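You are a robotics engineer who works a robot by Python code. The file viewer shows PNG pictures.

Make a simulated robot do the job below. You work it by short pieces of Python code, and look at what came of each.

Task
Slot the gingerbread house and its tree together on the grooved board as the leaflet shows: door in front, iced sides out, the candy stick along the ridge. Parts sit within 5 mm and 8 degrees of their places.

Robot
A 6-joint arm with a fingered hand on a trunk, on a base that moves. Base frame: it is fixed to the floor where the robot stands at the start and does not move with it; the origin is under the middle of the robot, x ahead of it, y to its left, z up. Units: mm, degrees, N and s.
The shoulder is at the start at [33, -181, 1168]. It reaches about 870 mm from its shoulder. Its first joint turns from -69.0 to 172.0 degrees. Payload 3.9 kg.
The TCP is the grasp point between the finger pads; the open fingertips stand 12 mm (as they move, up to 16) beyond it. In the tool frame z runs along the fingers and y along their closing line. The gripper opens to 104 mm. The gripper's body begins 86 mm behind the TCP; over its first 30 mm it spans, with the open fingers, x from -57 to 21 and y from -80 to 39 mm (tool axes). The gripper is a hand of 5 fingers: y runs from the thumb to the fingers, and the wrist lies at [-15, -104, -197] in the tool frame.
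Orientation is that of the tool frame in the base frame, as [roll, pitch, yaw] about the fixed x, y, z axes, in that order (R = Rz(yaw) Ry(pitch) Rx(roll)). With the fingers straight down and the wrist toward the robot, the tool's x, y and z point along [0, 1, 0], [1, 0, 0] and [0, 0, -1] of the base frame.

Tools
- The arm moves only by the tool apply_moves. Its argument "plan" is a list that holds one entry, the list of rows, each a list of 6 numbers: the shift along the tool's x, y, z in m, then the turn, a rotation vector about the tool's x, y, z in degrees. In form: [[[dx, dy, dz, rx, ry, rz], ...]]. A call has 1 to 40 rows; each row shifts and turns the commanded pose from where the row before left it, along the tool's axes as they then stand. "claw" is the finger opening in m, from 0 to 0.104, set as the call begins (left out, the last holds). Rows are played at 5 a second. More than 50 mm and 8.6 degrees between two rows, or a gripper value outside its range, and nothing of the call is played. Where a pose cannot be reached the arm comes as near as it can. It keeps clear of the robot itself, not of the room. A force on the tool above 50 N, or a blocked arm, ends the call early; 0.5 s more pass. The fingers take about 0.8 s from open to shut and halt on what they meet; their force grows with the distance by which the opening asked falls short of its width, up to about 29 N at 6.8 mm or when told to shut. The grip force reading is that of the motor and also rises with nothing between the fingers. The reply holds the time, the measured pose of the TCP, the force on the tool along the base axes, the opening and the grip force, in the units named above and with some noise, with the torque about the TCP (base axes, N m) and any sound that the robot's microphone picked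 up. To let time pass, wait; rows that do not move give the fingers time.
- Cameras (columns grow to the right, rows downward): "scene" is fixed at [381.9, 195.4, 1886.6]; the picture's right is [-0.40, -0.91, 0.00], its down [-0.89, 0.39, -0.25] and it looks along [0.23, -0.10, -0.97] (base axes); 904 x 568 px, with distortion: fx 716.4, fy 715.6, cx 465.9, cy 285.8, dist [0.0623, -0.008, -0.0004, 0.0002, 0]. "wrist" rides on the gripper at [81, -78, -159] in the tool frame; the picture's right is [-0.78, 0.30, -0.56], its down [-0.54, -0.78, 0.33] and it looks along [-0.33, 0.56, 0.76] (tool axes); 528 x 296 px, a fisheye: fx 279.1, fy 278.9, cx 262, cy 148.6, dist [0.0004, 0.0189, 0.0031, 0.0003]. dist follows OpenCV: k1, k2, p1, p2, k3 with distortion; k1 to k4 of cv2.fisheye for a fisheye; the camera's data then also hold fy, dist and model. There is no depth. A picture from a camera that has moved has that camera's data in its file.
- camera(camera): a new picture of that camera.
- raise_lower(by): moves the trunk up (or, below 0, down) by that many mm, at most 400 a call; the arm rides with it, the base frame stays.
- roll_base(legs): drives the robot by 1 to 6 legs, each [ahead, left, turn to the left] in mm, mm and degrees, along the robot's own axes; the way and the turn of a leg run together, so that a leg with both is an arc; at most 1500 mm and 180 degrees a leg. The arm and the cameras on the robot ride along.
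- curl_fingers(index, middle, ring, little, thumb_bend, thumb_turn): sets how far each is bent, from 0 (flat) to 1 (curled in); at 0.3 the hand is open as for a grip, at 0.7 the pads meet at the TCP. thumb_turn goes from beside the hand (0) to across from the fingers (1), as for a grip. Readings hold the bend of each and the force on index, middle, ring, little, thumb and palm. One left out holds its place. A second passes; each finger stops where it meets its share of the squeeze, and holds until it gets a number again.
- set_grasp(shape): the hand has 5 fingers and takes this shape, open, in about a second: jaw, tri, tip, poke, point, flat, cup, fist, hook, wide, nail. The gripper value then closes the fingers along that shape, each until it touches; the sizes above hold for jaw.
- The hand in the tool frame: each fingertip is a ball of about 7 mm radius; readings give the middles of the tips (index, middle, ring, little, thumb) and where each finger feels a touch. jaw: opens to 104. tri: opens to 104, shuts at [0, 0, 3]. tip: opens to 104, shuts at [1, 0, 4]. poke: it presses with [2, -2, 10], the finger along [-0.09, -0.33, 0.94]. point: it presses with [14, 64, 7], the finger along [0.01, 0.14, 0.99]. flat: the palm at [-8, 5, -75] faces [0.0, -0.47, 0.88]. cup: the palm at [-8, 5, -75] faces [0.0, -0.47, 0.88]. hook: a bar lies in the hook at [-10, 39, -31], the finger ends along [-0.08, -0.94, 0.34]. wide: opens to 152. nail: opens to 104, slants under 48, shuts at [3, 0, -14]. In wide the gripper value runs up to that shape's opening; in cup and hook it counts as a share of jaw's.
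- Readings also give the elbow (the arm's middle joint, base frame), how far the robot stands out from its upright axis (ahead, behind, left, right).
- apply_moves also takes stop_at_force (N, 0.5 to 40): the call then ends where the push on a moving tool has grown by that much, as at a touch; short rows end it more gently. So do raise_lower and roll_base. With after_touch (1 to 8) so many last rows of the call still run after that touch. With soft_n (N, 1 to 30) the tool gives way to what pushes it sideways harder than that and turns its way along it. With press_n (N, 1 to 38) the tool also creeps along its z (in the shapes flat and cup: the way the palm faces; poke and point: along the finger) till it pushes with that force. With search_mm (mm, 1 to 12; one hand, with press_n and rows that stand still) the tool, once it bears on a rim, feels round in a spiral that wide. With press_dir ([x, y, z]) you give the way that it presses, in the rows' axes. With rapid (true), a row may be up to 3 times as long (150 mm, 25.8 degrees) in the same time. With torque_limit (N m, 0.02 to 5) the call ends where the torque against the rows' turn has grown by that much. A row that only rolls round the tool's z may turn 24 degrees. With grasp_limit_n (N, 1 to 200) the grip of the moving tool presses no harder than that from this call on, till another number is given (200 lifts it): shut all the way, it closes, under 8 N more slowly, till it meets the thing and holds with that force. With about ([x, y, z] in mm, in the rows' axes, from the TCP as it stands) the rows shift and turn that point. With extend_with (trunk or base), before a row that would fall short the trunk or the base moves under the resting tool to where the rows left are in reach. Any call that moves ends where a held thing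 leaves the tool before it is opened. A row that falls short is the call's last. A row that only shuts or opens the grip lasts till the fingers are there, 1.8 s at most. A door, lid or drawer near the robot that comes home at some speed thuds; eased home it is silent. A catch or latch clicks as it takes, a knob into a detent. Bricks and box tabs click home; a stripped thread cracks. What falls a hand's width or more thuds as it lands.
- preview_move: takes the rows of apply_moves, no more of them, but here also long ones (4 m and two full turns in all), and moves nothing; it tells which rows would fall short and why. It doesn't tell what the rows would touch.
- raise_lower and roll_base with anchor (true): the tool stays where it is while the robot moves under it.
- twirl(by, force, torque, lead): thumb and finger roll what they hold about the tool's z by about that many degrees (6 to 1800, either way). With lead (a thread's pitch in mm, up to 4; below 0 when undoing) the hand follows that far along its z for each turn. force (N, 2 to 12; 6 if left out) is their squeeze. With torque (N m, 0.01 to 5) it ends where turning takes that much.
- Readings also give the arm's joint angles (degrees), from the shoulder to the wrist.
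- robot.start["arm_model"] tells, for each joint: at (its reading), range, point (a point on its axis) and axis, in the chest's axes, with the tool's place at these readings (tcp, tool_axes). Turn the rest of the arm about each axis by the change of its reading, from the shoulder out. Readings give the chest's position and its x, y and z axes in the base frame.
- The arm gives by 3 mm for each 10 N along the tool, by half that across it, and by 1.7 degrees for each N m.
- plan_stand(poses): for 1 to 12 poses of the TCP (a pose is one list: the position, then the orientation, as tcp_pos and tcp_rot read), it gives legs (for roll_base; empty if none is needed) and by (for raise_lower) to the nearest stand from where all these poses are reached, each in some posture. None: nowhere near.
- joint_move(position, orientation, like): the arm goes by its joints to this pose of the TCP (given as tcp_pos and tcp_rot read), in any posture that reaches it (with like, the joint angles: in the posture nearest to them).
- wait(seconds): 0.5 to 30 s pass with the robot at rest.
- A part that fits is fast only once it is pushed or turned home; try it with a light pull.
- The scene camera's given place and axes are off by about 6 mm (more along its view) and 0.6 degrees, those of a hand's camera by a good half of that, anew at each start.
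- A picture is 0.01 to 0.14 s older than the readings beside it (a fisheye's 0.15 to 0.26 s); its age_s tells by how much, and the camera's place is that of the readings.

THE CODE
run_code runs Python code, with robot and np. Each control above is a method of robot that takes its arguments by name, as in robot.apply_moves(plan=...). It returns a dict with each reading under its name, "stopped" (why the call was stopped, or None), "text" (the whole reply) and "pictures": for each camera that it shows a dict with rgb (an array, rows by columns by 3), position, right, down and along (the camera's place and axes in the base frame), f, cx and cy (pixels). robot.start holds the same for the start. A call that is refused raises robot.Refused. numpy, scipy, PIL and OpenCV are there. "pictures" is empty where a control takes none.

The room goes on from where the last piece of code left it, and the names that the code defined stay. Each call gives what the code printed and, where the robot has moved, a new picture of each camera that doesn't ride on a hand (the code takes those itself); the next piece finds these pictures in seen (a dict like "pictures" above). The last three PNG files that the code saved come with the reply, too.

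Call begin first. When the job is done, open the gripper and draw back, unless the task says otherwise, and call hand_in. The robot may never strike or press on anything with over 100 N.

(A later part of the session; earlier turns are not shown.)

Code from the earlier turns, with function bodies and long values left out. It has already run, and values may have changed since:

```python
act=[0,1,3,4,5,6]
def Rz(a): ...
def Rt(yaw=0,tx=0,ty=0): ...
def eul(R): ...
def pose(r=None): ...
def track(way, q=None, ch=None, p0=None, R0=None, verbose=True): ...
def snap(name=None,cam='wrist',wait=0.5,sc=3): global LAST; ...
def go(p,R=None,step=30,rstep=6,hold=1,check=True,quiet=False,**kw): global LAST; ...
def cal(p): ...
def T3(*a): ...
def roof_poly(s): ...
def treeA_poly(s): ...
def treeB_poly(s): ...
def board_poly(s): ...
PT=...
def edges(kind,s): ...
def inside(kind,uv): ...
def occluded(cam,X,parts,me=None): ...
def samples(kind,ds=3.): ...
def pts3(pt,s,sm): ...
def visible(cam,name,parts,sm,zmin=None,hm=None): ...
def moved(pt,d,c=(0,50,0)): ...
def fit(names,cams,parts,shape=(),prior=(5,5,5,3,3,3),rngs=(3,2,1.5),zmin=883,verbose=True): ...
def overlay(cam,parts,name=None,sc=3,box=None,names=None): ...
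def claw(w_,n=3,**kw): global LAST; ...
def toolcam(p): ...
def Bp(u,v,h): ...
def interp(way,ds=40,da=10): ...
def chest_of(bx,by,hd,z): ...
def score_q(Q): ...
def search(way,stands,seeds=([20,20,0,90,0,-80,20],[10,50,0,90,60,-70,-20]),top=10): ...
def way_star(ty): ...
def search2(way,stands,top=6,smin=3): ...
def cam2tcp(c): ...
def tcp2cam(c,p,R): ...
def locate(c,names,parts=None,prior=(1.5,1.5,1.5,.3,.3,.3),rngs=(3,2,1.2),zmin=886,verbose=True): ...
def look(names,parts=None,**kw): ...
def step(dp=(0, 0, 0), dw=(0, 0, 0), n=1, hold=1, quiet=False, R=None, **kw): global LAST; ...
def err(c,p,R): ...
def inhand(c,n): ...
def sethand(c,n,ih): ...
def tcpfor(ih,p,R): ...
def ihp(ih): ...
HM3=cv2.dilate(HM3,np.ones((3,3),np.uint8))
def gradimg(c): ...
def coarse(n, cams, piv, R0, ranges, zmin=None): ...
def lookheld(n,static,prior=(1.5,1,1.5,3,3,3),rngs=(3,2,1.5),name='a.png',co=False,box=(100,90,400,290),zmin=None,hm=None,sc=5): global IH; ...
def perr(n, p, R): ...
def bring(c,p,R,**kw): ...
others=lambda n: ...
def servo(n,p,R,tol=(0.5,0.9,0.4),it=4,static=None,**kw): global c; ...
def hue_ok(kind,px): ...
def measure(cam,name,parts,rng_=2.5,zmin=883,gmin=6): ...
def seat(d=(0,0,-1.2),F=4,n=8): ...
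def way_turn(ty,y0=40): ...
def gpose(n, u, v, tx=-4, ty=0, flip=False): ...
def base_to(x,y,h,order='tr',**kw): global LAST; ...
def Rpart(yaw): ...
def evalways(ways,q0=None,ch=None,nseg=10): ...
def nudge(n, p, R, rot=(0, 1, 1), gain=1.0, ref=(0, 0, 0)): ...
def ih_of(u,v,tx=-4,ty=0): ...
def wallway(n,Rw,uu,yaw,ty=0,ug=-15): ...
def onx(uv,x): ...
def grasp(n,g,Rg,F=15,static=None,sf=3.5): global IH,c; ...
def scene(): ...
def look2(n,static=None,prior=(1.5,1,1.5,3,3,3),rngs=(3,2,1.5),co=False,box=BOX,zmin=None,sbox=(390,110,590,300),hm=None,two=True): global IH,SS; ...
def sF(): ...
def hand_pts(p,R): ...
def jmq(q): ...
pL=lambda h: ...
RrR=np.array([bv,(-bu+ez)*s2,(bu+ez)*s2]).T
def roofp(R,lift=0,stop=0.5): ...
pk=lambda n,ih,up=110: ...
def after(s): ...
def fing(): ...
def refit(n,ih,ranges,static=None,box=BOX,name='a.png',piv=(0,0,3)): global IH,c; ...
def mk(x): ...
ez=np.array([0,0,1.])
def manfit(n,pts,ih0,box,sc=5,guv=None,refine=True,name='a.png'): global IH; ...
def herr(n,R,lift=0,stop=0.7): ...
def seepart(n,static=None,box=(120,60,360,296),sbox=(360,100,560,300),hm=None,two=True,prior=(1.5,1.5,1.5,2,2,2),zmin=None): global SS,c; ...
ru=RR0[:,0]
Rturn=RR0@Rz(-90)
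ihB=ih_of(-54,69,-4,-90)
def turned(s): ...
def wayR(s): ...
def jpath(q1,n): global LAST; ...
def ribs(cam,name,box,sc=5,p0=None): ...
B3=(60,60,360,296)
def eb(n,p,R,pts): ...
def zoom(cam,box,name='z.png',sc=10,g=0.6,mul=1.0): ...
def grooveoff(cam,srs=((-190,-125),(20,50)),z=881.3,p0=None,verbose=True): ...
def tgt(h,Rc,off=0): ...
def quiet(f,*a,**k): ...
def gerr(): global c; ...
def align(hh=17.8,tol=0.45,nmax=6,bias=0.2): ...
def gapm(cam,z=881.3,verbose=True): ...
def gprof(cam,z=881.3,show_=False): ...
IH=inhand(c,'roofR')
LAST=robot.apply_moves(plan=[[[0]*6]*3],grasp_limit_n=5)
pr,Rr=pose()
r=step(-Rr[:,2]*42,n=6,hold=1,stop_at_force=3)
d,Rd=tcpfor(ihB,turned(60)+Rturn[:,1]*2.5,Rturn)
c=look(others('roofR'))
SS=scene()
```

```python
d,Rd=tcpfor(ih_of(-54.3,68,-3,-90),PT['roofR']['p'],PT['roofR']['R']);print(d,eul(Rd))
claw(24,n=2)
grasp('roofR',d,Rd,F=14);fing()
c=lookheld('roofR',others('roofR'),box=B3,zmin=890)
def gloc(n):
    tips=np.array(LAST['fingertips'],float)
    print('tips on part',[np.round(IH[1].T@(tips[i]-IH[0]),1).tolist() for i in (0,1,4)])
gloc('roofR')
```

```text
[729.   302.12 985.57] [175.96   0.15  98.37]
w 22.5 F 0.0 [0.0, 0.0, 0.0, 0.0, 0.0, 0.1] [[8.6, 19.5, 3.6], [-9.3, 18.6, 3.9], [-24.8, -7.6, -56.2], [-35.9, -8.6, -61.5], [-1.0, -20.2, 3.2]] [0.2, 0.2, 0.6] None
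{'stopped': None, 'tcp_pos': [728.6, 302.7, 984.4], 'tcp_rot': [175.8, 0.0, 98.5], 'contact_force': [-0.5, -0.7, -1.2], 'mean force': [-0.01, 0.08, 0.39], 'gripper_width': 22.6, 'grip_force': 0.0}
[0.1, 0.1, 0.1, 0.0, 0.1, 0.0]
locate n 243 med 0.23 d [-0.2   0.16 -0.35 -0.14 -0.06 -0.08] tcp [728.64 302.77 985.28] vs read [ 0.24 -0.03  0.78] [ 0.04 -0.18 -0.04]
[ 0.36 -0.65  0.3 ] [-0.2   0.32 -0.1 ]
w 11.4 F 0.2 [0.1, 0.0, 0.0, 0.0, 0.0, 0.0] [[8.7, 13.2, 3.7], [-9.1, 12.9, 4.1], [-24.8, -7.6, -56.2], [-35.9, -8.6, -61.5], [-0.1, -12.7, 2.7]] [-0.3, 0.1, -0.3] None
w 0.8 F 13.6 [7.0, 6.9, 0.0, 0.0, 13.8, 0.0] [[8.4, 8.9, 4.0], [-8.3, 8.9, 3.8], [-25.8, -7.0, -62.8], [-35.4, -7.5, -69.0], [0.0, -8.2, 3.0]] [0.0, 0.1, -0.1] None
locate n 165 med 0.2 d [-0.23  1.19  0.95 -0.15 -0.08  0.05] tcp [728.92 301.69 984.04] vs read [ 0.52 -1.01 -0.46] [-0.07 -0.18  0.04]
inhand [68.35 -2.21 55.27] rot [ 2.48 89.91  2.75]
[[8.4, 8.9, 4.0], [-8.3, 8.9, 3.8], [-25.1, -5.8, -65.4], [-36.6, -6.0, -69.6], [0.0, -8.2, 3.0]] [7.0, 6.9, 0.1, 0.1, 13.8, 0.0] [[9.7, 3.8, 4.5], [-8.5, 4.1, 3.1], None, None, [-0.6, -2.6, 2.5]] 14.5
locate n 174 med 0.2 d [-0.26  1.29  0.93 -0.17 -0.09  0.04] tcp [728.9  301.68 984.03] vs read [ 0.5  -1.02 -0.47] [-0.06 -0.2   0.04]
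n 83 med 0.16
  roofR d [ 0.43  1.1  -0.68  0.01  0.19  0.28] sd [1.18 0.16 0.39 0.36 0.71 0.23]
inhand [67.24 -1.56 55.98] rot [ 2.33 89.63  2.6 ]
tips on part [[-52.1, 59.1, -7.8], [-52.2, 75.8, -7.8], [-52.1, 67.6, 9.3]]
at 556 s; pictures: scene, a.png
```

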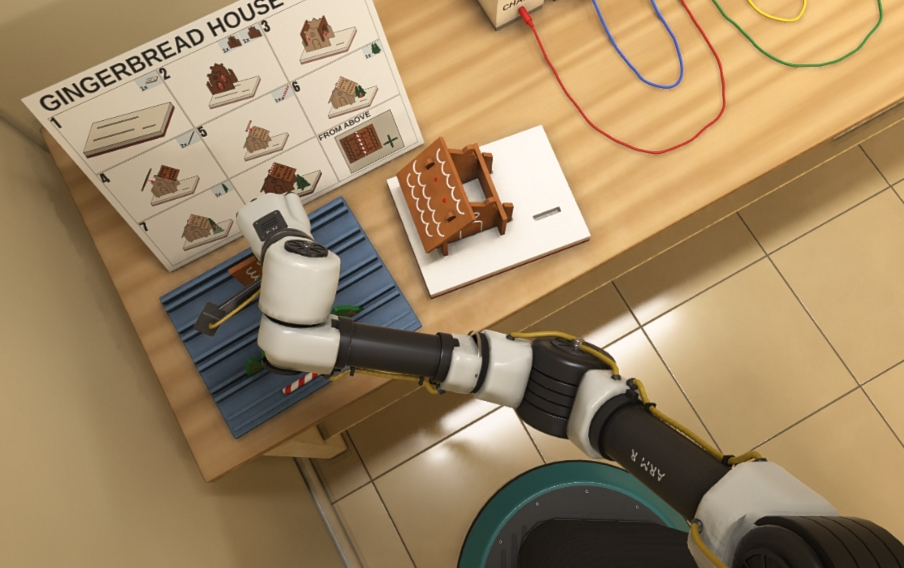

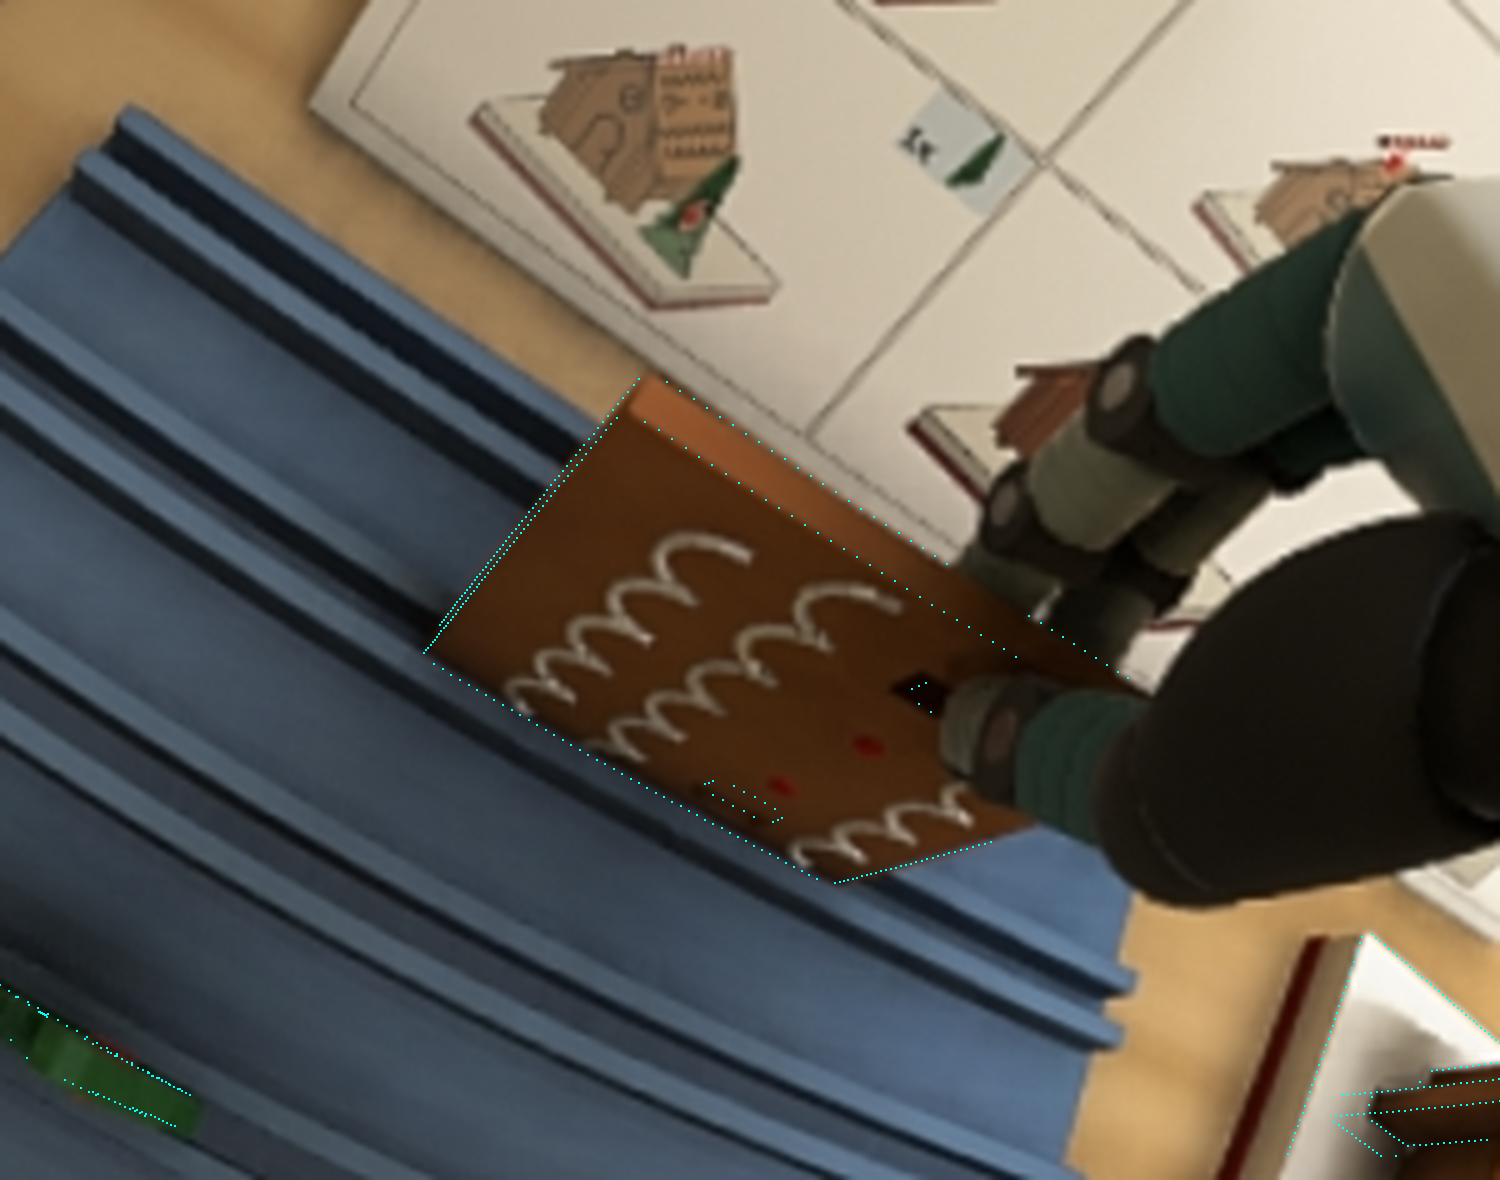

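```python
claw(14,n=3);step(ez*1.6,hold=2);claw(0,n=5,grasp_limit_n=14)
c=look(others('roofR'));IH=inhand(c,'roofR');gloc('roofR')
r=step(ez*20,n=5,hold=0,stop_at_force=5);assert not r['stopped']
step(ez*40,n=4,hold=2,quiet=True)
refit('roofR',IH,[np.arange(-4,4.1,1),np.arange(-2,2.1,1),np.arange(-4.5,4.6,1.5)],box=B3);gloc('roofR');fing()
```

```text
w 12.7 F 0.0 [0.0, 0.0, 0.0, 0.1, 0.1, 0.0] [[9.3, 13.0, 3.9], [-9.2, 13.6, 3.7], [-24.1, -5.5, -55.9], [-35.9, -7.5, -62.6], [-0.1, -15.3, 3.7]] [0.1, 0.8, 0.9] None
{'stopped': None, 'tcp_pos': [728.4, 303.5, 987.5], 'tcp_rot': [175.8, 0.0, 98.5], 'contact_force': [-0.3, -0.4, -0.5], 'mean force': [-0.03, -0.11, -0.04], 'gripper_width': 12.7, 'grip_force': 0.0}
w 1.3 F 14.1 [8.6, 5.3, 0.0, 0.0, 13.9, 0.0] [[9.0, 7.8, 3.3], [-9.3, 7.9, 3.9], [-24.0, -5.4, -64.2], [-36.7, -5.7, -70.3], [0.2, -9.6, 2.9]] [0.4, -0.8, 0.1] None
locate n 161 med 0.18 d [ 0.22  1.34  1.56 -0.09  0.02  0.11] tcp [729.44 301.39 986.4 ] vs read [ 0.84 -2.11 -1.5 ] [-0.03 -0.02  0.1 ]
tips on part [[-55.1, 58.9, -7.2], [-54.4, 77.2, -7.4], [-54.6, 67.8, 10.2]]
{'stopped': None, 'tcp_pos': [729.9, 301.8, 1006.4], 'tcp_rot': [175.8, 0.0, 98.5], 'contact_force': [0.1, -0.2, -0.1], 'mean force': None, 'gripper_width': 1.3, 'grip_force': 14.5}
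locate n 202 med 0.17 d [-0.14 -1.   -0.08  0.14 -0.15  0.07] tcp [ 730.25  302.39 1048.01] vs read [ 0.35 -0.41  0.41] [-0.23 -0.01 -0.12]
coarse (np.float64(1.0), np.float64(-1.0), np.float64(-3.0))
n 140 med 0.13
  roofR d [ 3.17  0.33 -1.36  0.66 -0.73 -0.79] sd [0.76 0.14 0.33 0.18 0.13 0.15]
inhand [66.03 -4.69 62.08] rot [ 5.29 89.2   2.06]
tips on part [[-57.6, 58.6, -5.2], [-57.9, 76.4, -5.1], [-57.6, 66.3, 12.1]]
[[8.5, 7.3, 4.4], [-9.3, 7.9, 3.9], [-24.8, -4.8, -65.2], [-36.9, -5.7, -71.3], [0.2, -9.6, 2.9]] [7.9, 6.1, 0.0, 0.1, 14.1, 0.0] [[8.6, 2.1, 3.7], [-10.4, 3.7, 2.9], None, None, [0.0, -3.7, 2.5]] 14.4
at 565 s; pictures: scene, a.png
```

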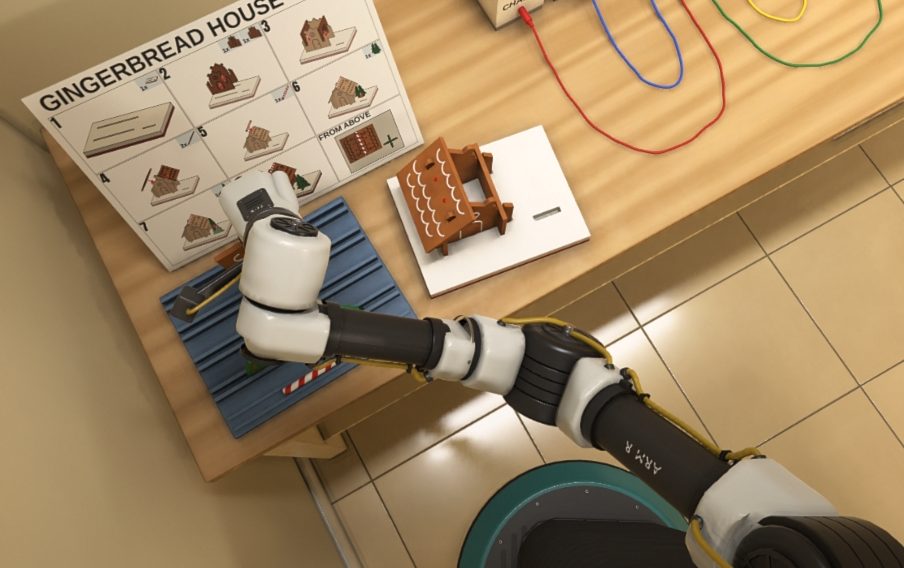

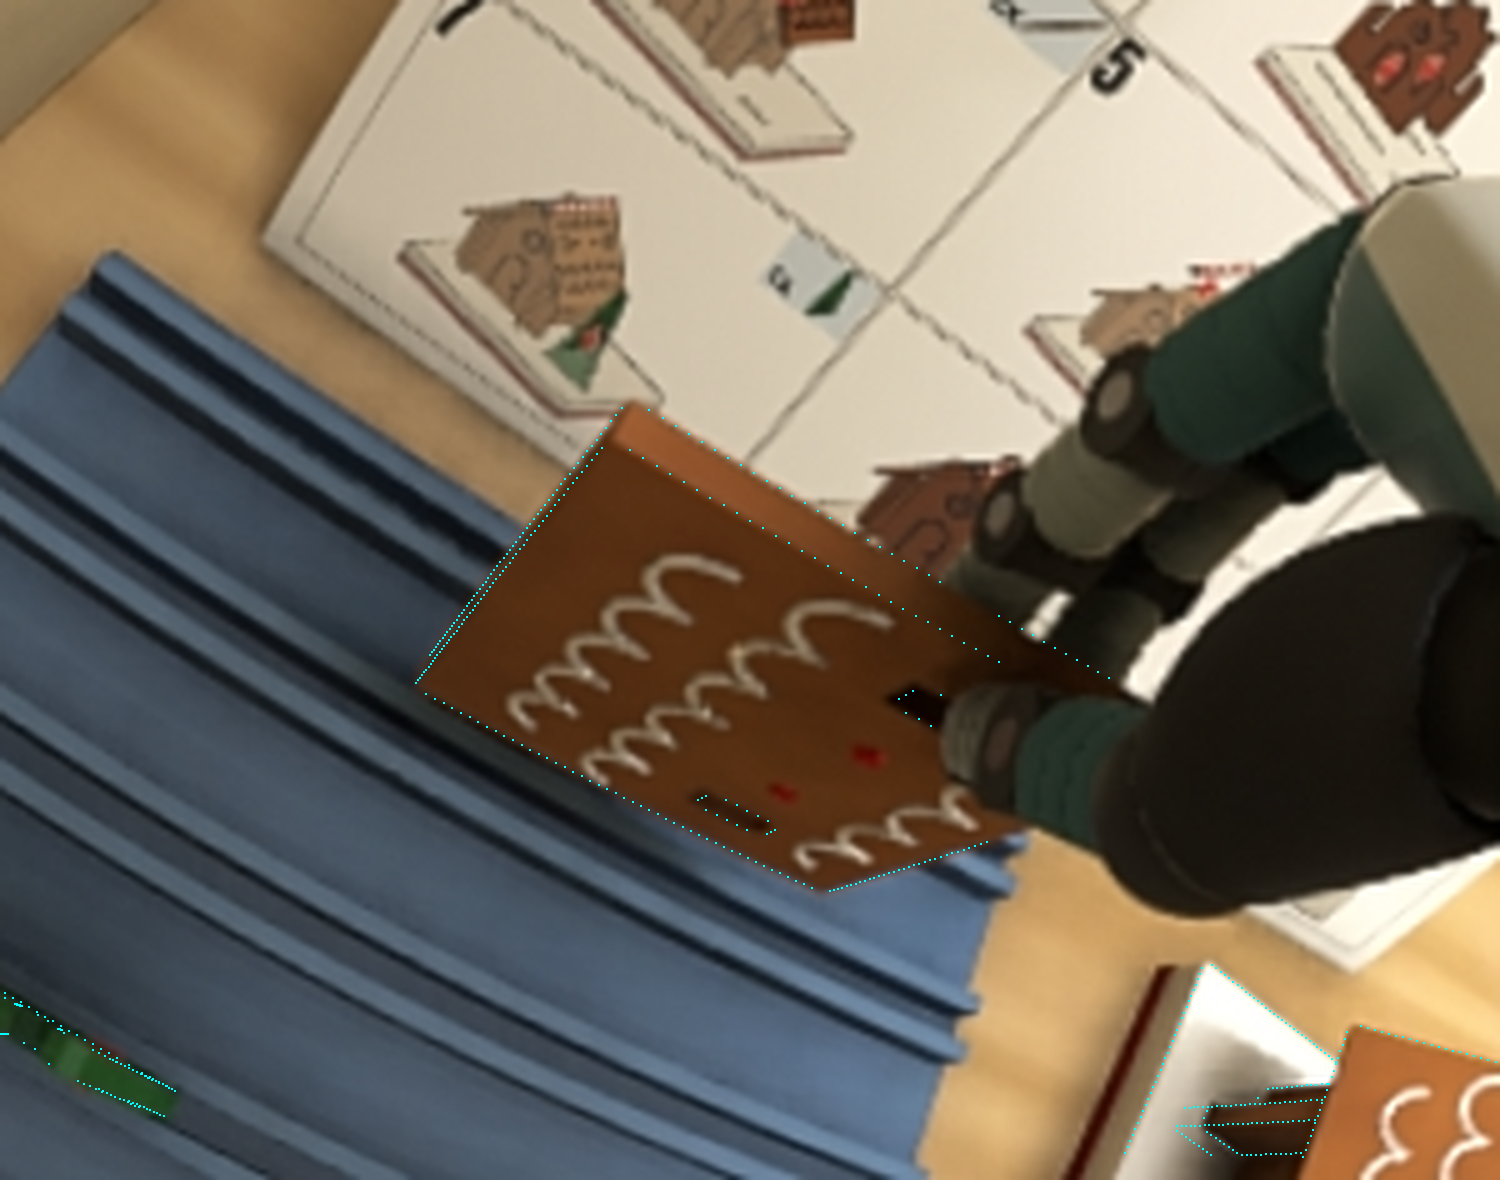

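```python
IH=(IH[0]+np.array([1.3,-1.6,-3.0]),IH[1]);gloc('roofR')
nR=RrR[:,2];vR=RrR[:,1];uR=RrR[:,0]
g0,Rg0=tcpfor(IH,roofp(RrR,0),RrR);print(g0,eul(Rg0),Rg0)
wayP=[(g0+nR*35+ez*60,Rg0),(g0+nR*35,Rg0),(g0,Rg0),(g0-uR*40,Rg0),(g0-uR*50+ez*100,Rg0)]
stands=[(x,y,h,z) for x in (-120,-80,-40,0,40) for y in (-60,0,60,120,170) for h in (10,20,30,40,50) for z in (1250,1323)]
rP=search(wayP,stands,seeds=([14,37,110,17,-60,-102],) if False else ([14,37,0,110,17,-60,-102],[20,20,0,90,0,-40,-60]),top=16)
```

```text
tips on part [[-54.8, 59.9, -7.0], [-55.1, 77.7, -6.9], [-54.8, 67.6, 10.3]]
[657.53  26.77 984.82] [-95.55  47.02 -93.85] [[-0.05 -0.05  1.  ]
 [-0.68  0.73  0.  ]
 [-0.73 -0.68 -0.07]]
(-120, 120, 30, 1323) 37.4 [  18.   37.   92.   35.  -47. -122.] [  12.   35.  105.   27.  -53. -113.]
(-120, -60, 50, 1323) 37.3 [  8.  41.  97.  12. -48. -91.] [  7.  36. 107.   6. -56. -90.]
(-120, 170, 30, 1323) 35.0 [  13.   46.   92.   44.  -42. -122.] [   4.   48.  106.   34.  -44. -108.]
(-120, 60, 40, 1323) 34.9 [   6.   46.   98.   26.  -42. -101.] [  2.  44. 109.  18. -49. -94.]
(-120, 170, 20, 1250) 33.7 [  34.   30.   92.   40.  -62. -132.] [  28.   29.  106.   35.  -67. -124.]
(-120, 0, 40, 1323) 32.7 [  16.   33.   95.   19.  -49. -108.] [  13.   28.  105.   12.  -57. -105.]
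(-120, 60, 30, 1250) 31.7 [  29.   30.   99.   27.  -62. -119.] [  26.   25.  110.   21.  -70. -115.]
(-120, 120, 30, 1250) 31.3 [  22.   43.  101.   38.  -56. -116.] [  18.   42.  113.   32.  -61. -107.]
(-80, 170, 20, 1323) 31.0 [  21.   29.   95.   38.  -53. -133.] [  14.   27.  108.   31.  -58. -125.]
(-120, 0, 40, 1250) 30.7 [  21.   39.  103.   23.  -60. -104.] [  20.   34.  113.   17.  -68. -102.]
(-80, 0, 40, 1323) 30.4 [   9.   33.  104.   15.  -52. -103.] [   8.   27.  114.    8.  -60. -102.]
(-80, 170, 30, 1323) 30.3 [   2.   52.  102.   39.  -38. -109.] [ -6.  54. 114.  27. -40. -94.]
(-80, 120, 30, 1323) 30.1 [   9.   40.  102.   32.  -47. -114.] [   4.   37.  114.   24.  -53. -106.]
(-80, -60, 50, 1323) 29.7 [  2.  42. 106.   8. -50. -84.] [  3.  34. 114.   2. -60. -87.]
(-120, -60, 50, 1250) 29.0 [ 11.  51. 106.  19. -56. -86.] [ 13.  45. 115.  13. -67. -86.]
(-80, 170, 20, 1250) 28.3 [  26.   34.  103.   40.  -62. -125.] [  21.   32.  116.   34.  -68. -118.]
at 565 s; pictures: none, as the robot has not moved
```

```python
print(sorted([(round(v),k) for k,v in rP.items() if k[0]>=-40],reverse=True)[:12])
pr,Rr=pose();b=np.array(LAST['robot x, y, heading'])
p1=np.array([660,300,1150.]);R1=Rt(8,-15,0)
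o=track([(pr+ez*40,Rr),(p1,R1)]);q1=o[-1][2]
best=[]
for st in [(-40,0,40,1323),(-40,60,30,1323),(-40,120,30,1323),(-80,0,40,1323),(-40,-60,50,1323),(-80,60,40,1323),(-40,60,40,1323),(0,0,40,1323)]:
    Rb=Rz(st[2]-b[2]);pn=Rb@(p1-[b[0],b[1],0])+[st[0],st[1],0];Rn=Rb@R1
    end=(g0+nR*35+ez*90,Rg0);ways=[]
    for yaw in (-20,0,20,40):
      for tx in (-30,-50,-70):
        for roll in (0,20,45):
          for x in (600,660):
            ways.append([(pn,Rn),(np.array([x,-10,1160.]),Rt(yaw,tx,0)@Rz(roll)),end,wayP[1],wayP[2]])
    for i in range(len(ways)):
        w_=list(ways[i]);w_[1]=(w_[1][0],w_[1][1]@Rz(0));
    sc,Q=evalways(ways,q0=q1,ch=chest_of(*st));i=np.argmax(sc)
    print(st,pn,round(sc[i],1),ways[i][1][0],eul(ways[i][1][1]),Q[i][act].round());best.append((sc[i],st,ways[i]))
    sc,Q=evalways([[(pn,Rn),end,wayP[1],wayP[2]]],q0=q1,ch=chest_of(*st),nseg=25);print('   direct',sc,Q[0][act].round())
```

```text
[(27, (-40, 170, 20, 1323)), (25, (-40, 60, 30, 1323)), (23, (-40, 120, 20, 1323)), (23, (-40, 0, 40, 1323)), (23, (-40, -60, 50, 1323)), (22, (-40, 120, 30, 1323)), (21, (-40, 120, 20, 1250)), (20, (0, 120, 20, 1323)), (20, (-40, 60, 40, 1323)), (19, (0, 170, 20, 1323)), (19, (-40, 170, 20, 1250)), (19, (-40, 170, 10, 1250))]
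[ 729.9  302.8 1087.6] margin 21 err 0.0 [ 34.  34.  87.   0. -94.  44.]
[ 660.  300. 1150.] margin 12 err 0.0 [  30.   27.  107.  -14. -103.   43.]
(-40, 0, 40, 1323) [ 633.64  -47.88 1150.  ] 16.4 [ 660.  -10. 1160.] [130.   0. 110.] [   4.   21.  100.    4.  -43. -105.]
   direct [14.51] [   4.   21.  100.    4.  -43. -105.]
(-40, 60, 30, 1323) [ 615.1  -104.13 1150.  ] 17.5 [ 660.  -10. 1160.] [130.   0. 130.] [   9.   17.   98.   15.  -44. -121.]
   direct [15.04] [   9.   17.   98.   15.  -44. -121.]
(-40, 120, 30, 1323) [ 615.1   -44.13 1150.  ] 16.3 [ 660.  -10. 1160.] [130.   0.  90.] [   2.   29.  100.   22.  -39. -117.]
   direct [15.01] [   2.   29.  100.   22.  -39. -117.]
(-80, 0, 40, 1323) [ 593.64  -47.88 1150.  ] 16.9 [ 660.  -10. 1160.] [130.   0. 110.] [  10.   23.   92.    9.  -40. -108.]
   direct [14.72] [  10.   23.   92.    9.  -40. -108.]
(-40, -60, 50, 1323) [ 631.72    9.83 1150.  ] 16.9 [ 660.  -10. 1160.] [110.  -0.  90.] [ -0.  27. 100.  -5. -43. -88.]
   direct [13.99] [ -0.  27. 100.  -5. -43. -88.]
(-80, 60, 40, 1323) [ 593.64   12.12 1150.  ] 16.1 [ 660.  -10. 1160.] [130.   0.  90.] [   2.   34.   95.   14.  -36. -102.]
   direct [14.63] [   2.   34.   95.   14.  -36. -102.]
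(-40, 60, 40, 1323) [ 633.64   12.12 1150.  ] 14.3 [ 660.  -10. 1160.] [131.76 -15.19  56.83] [ -5.  34. 103.   8. -37. -95.]
   direct [14.33] [ -5.  34. 103.   8. -37. -95.]
(0, 0, 40, 1323) [ 673.64  -47.88 1150.  ] 15.8 [ 600.  -10. 1160.] [110.   0.  70.] [  -2.   19.  107.   -0.  -45. -103.]
   direct [14.3] [  -2.   19.  107.   -0.  -45. -103.]
at 565 s; pictures: none, as the robot has not moved
```

```python
go(pr+ez*40,Rr,step=15,hold=0,quiet=True)
go([655,300,1162],R1,step=15,rstep=3,hold=1);fing()
base_to(-60,0,40);fing()
go(g0+nR*35+ez*130+[-20,0,0],Rg0,step=10,rstep=3,hold=3);fing()
c=cal(snap());c['hm']=HM3;sethand(c,'roofR',IH);overlay(c,PT,'a.png',3,(0,0,528,296));
```

```text
{'clock': 568.1, 'stopped': None, 'tcp_pos': [654.7, 301.2, 1164.8], 'tcp_rot': [165.1, 0.1, 98.0], 'contact_force': [-0.1, -0.5, -0.3], 'gripper_width': 1.3, 'grip_force': 13.9, 'joint angles': [32.8, 25.9, 0.0, 108.0, -16.2, -105.5, 40.0]}
[[8.5, 7.3, 4.4], [-9.3, 7.9, 3.9], [-24.8, -4.8, -65.2], [-36.9, -5.7, -71.3], [0.2, -9.6, 2.9]] [7.9, 6.3, 0.0, 0.0, 14.2, 0.0] [[8.8, 3.2, 3.7], [-9.3, 4.2, 2.8], None, None, [-0.6, -4.0, 2.6]] 13.9
{'stopped': None, 'tcp_pos': [611.9, -48.1, 1163.9], 'tcp_rot': [165.2, -0.1, 73.0], 'robot x, y, heading': [-58.6, -2.3, 39.7], 'chest position': [-77.4, -24.1, 1323.7], 'joint angles': [32.8, 25.8, 0.0, 108.0, -16.1, -105.6, 40.0], 'contact_force': [-0.3, -0.3, -0.8]}
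[[8.5, 7.3, 4.4], [-9.3, 7.9, 3.9], [-24.8, -4.8, -65.2], [-36.9, -5.7, -71.3], [0.2, -9.6, 2.9]] [7.7, 6.1, 0.0, 0.0, 13.9, 0.1] [[8.1, 3.4, 4.0], [-10.4, 3.4, 3.0], None, None, [0.0, -3.9, 3.4]] 13.5
{'clock': 582.6, 'stopped': None, 'tcp_pos': [634.4, 2.2, 1139.1], 'tcp_rot': [-95.4, 47.3, -93.4], 'contact_force': [-0.3, 0.3, -0.3], 'gripper_width': 1.7, 'grip_force': 14.0, 'joint angles': [8.9, 38.7, 0.0, 119.2, 15.9, -64.8, -95.6]}
[[8.5, 7.3, 4.4], [-10.3, 8.4, 3.0], [-24.8, -4.8, -65.2], [-36.9, -5.7, -71.3], [0.2, -9.6, 2.9]] [8.4, 6.0, 0.0, 0.0, 14.0, 0.0] [[9.1, 3.2, 4.2], [-10.0, 4.4, 3.5], None, None, [-0.1, -3.9, 2.7]] 14.0
at 583 s; pictures: scene, a.png
```

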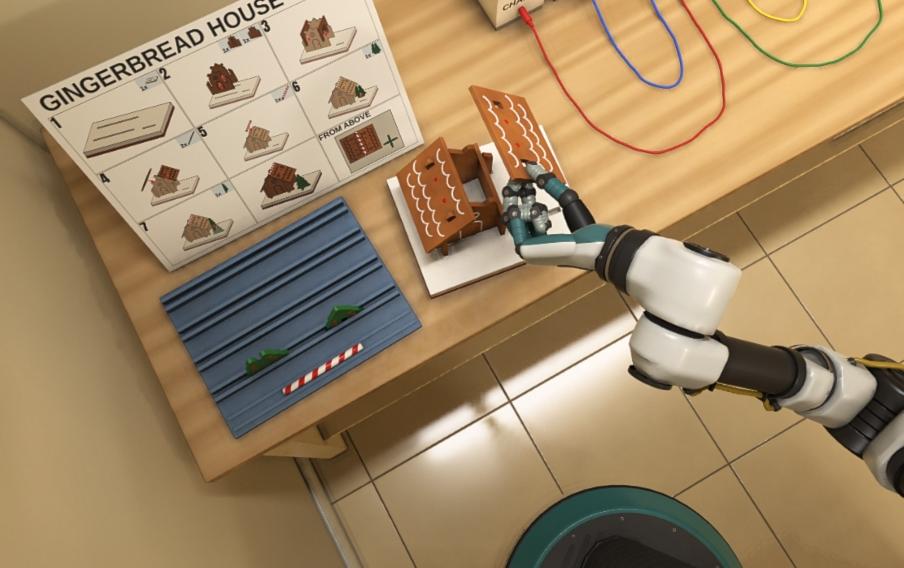

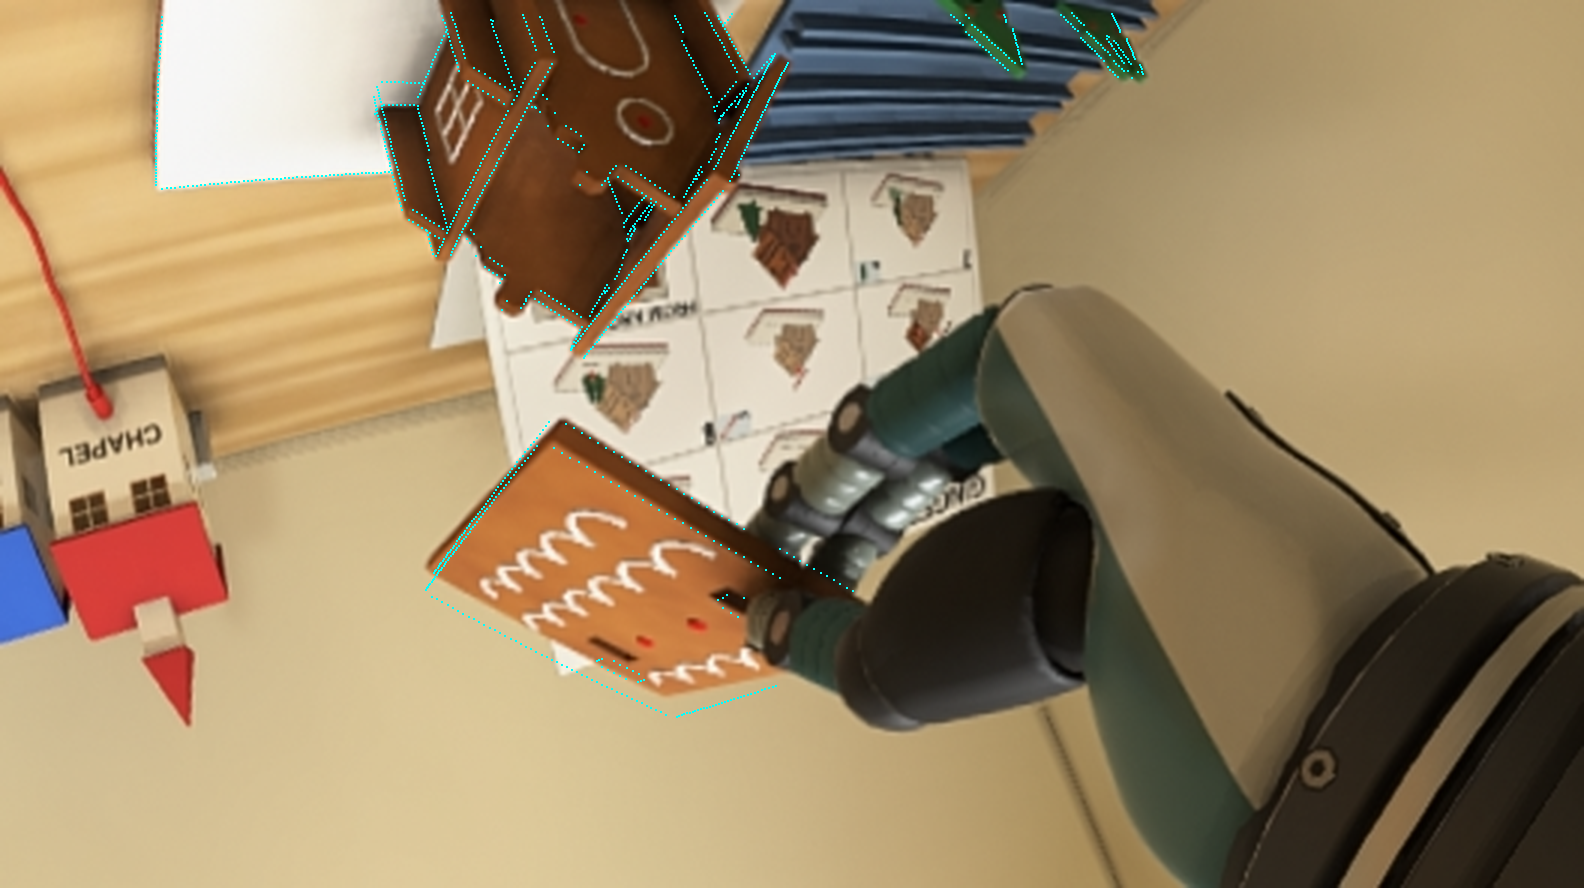

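```python
c=locate(c,others('roofR'))
manfit('roofR',[((-61.5,0,3.3),(546,441)),((-61.5,0,-3.3),(565,420)),((61.5,0,3.3),(428,567)),((61.5,99,3.3),(660,695)),((40,66.5,3.3),(614,649))],IH,(0,0,528,296),sc=3,guv=(-54.5,68),refine=False)
gloc('roofR')
B4=(120,40,340,260)
c=look2('roofR',box=B4,sbox=(410,60,610,260));gloc('roofR');perr('roofR',roofp(RrR,0),RrR)
```

```text
locate n 602 med 0.28 d [ 0.92 -1.37 -0.31  0.12  0.16  0.14] tcp [ 633.2     3.02 1139.46] vs read [-1.2   0.82  0.26] [-0.07 -0.15 -0.12]
res [ 0.85  0.75 -1.01 -0.4  -1.05 -1.31  1.26  0.71 -0.17  0.53  0.64 -0.65 -0.31]
inhand [68.69 -1.77 58.69] rot [ 1.1  91.98 -0.16]
tips on part [[-56.4, 58.4, -7.7], [-58.5, 77.1, -8.5], [-58.0, 66.4, 9.4]]
locate n 609 med 0.29 d [ 0.78 -1.35 -0.32  0.13  0.13  0.12] tcp [ 633.3     2.95 1139.5 ] vs read [-1.2   0.75  0.3 ] [-0.04 -0.15 -0.11]
n 326 med 0.19
  roofR d [-3.01 -0.01  0.93 -0.6  -0.69  0.65] sd [0.16 0.08 0.08 0.09 0.06 0.11]
inhand [68.59 -3.2  56.24] rot [ 2.11 91.32 -0.11]
tips on part [[-53.4, 59.1, -7.9], [-55.3, 77.9, -8.5], [-54.7, 66.9, 9.3]]
part err uvn [-25.95  90.85 123.97] rot [ 0.73  3.4  -1.81]
at 584 s; pictures: scene, a.png, b.png
```

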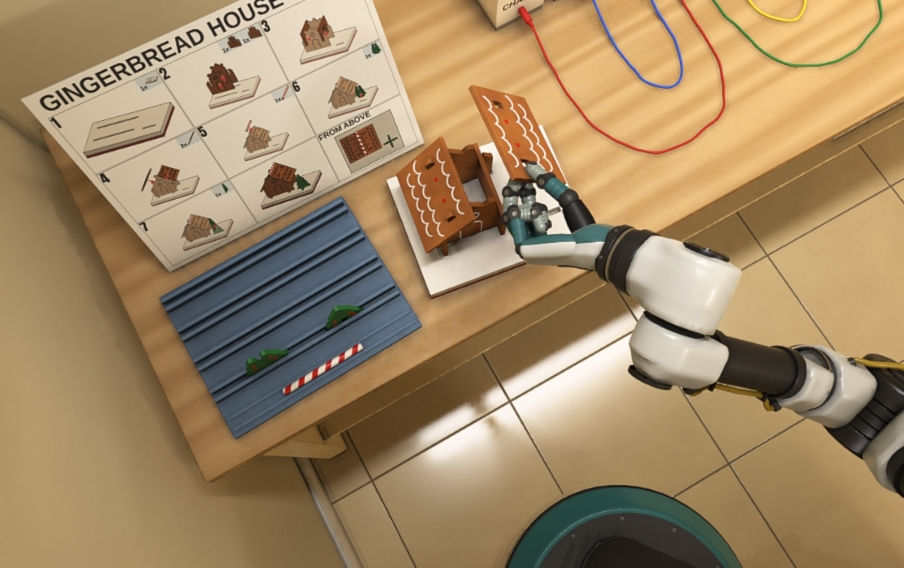

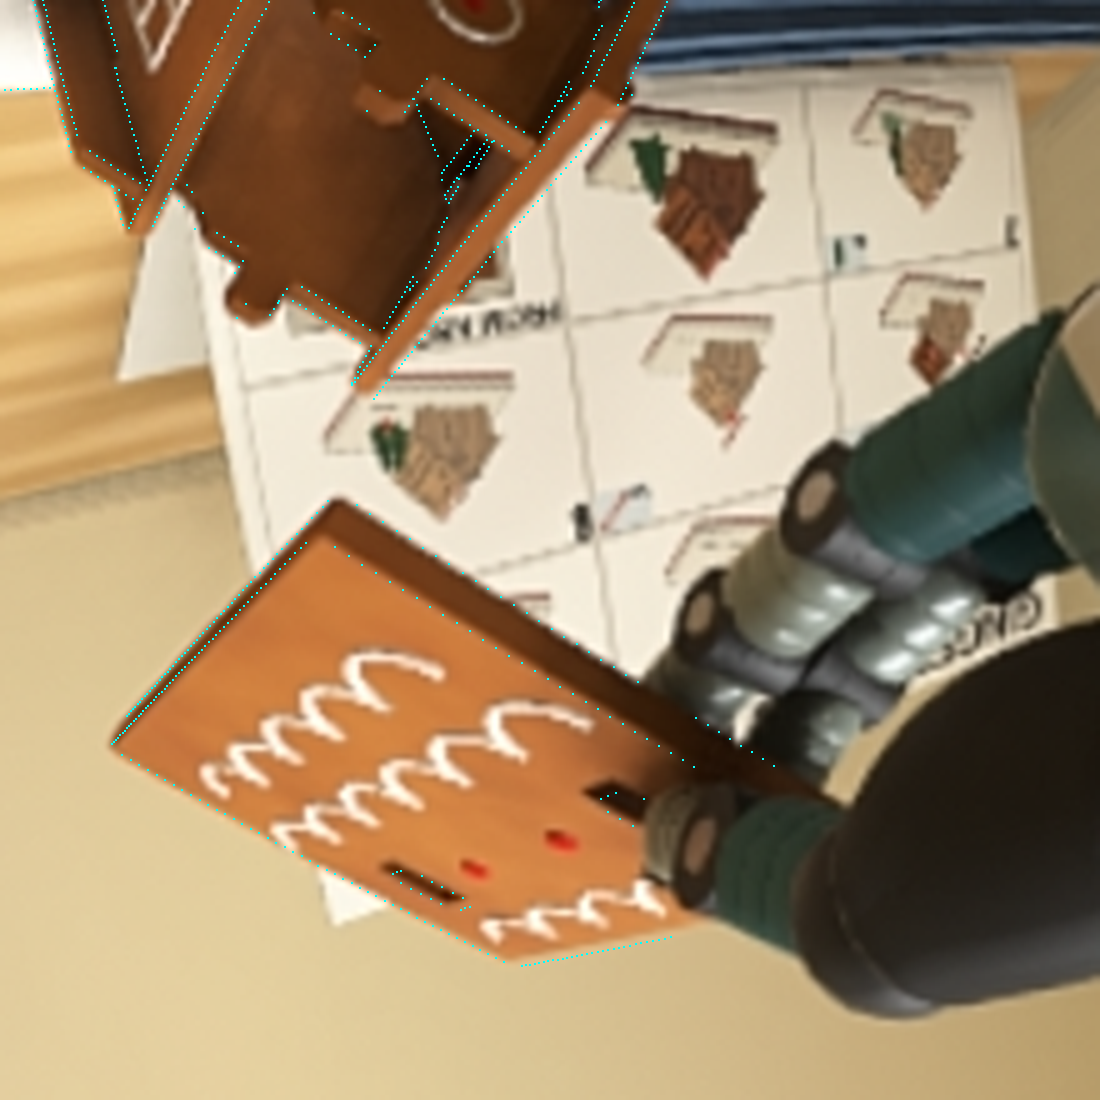

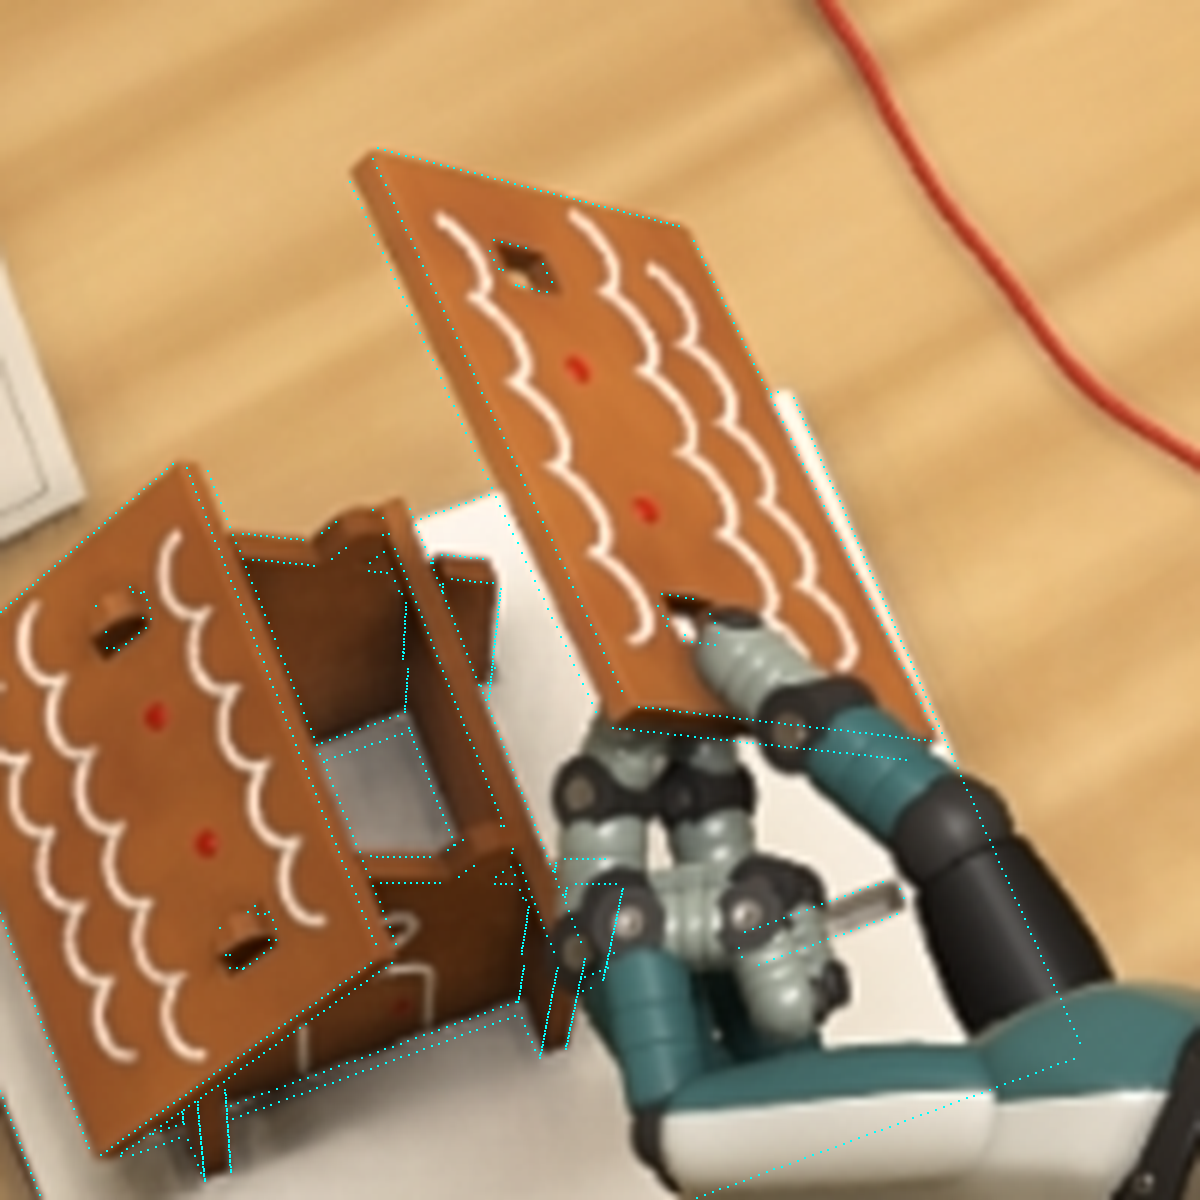

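```python
g0,Rg0=tcpfor(IH,roofp(RrR,0),RrR);print(g0,eul(Rg0))
p_,R_=cam2tcp(c);pr,Rr=pose()
go(g0+nR*45+ez*10-uR*8+(pr-p_),Rg0,step=10,rstep=2,hold=3,stop_at_force=4);fing()
B4=(120,40,340,260)
c=look2('roofR',box=(100,20,340,260),sbox=(380,100,580,300));gloc('roofR');perr('roofR',roofp(RrR,0),RrR)
c1=c
```

```text
[658.13  26.99 983.35] [-89.9   46.41 -90.75]
{'clock': 589.0, 'stopped': None, 'tcp_pos': [651.0, -3.6, 1025.3], 'tcp_rot': [-90.0, 46.3, -90.5], 'contact_force': [-0.5, -0.1, -1.1], 'gripper_width': 1.1, 'grip_force': 14.3, 'joint angles': [2.4, 28.8, 0.0, 103.9, 4.0, -43.0, -100.0]}
[[8.5, 7.3, 4.4], [-8.9, 8.8, 4.0], [-24.8, -4.8, -65.2], [-36.9, -5.7, -71.3], [-0.9, -8.6, 2.8]] [8.1, 5.8, 0.0, 0.0, 13.6, 0.0] [[9.2, 3.2, 4.1], [-9.9, 4.4, 2.8], None, None, [0.5, -3.8, 3.0]] 14.3
locate n 559 med 0.24 d [ 1.    0.52 -0.01 -0.19  0.18 -0.01] tcp [ 650.76   -3.12 1025.6 ] vs read [-0.24  0.48  0.2 ] [-0.15  0.18 -0.16]
n 313 med 0.24
  roofR d [-1.99 -1.01  1.28 -1.59  0.05 -1.43] sd [0.16 0.08 0.08 0.1  0.08 0.11]
inhand [69.43 -5.82 52.92] rot [ 3.33 92.76 -1.4 ]
tips on part [[-51.7, 59.1, -8.9], [-52.9, 76.5, -9.5], [-53.4, 67.5, 7.5]]
part err uvn [-9.24  7.36 54.11] rot [-1.87  0.32 -1.48]
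at 590 s; pictures: scene, a.png, b.png
```

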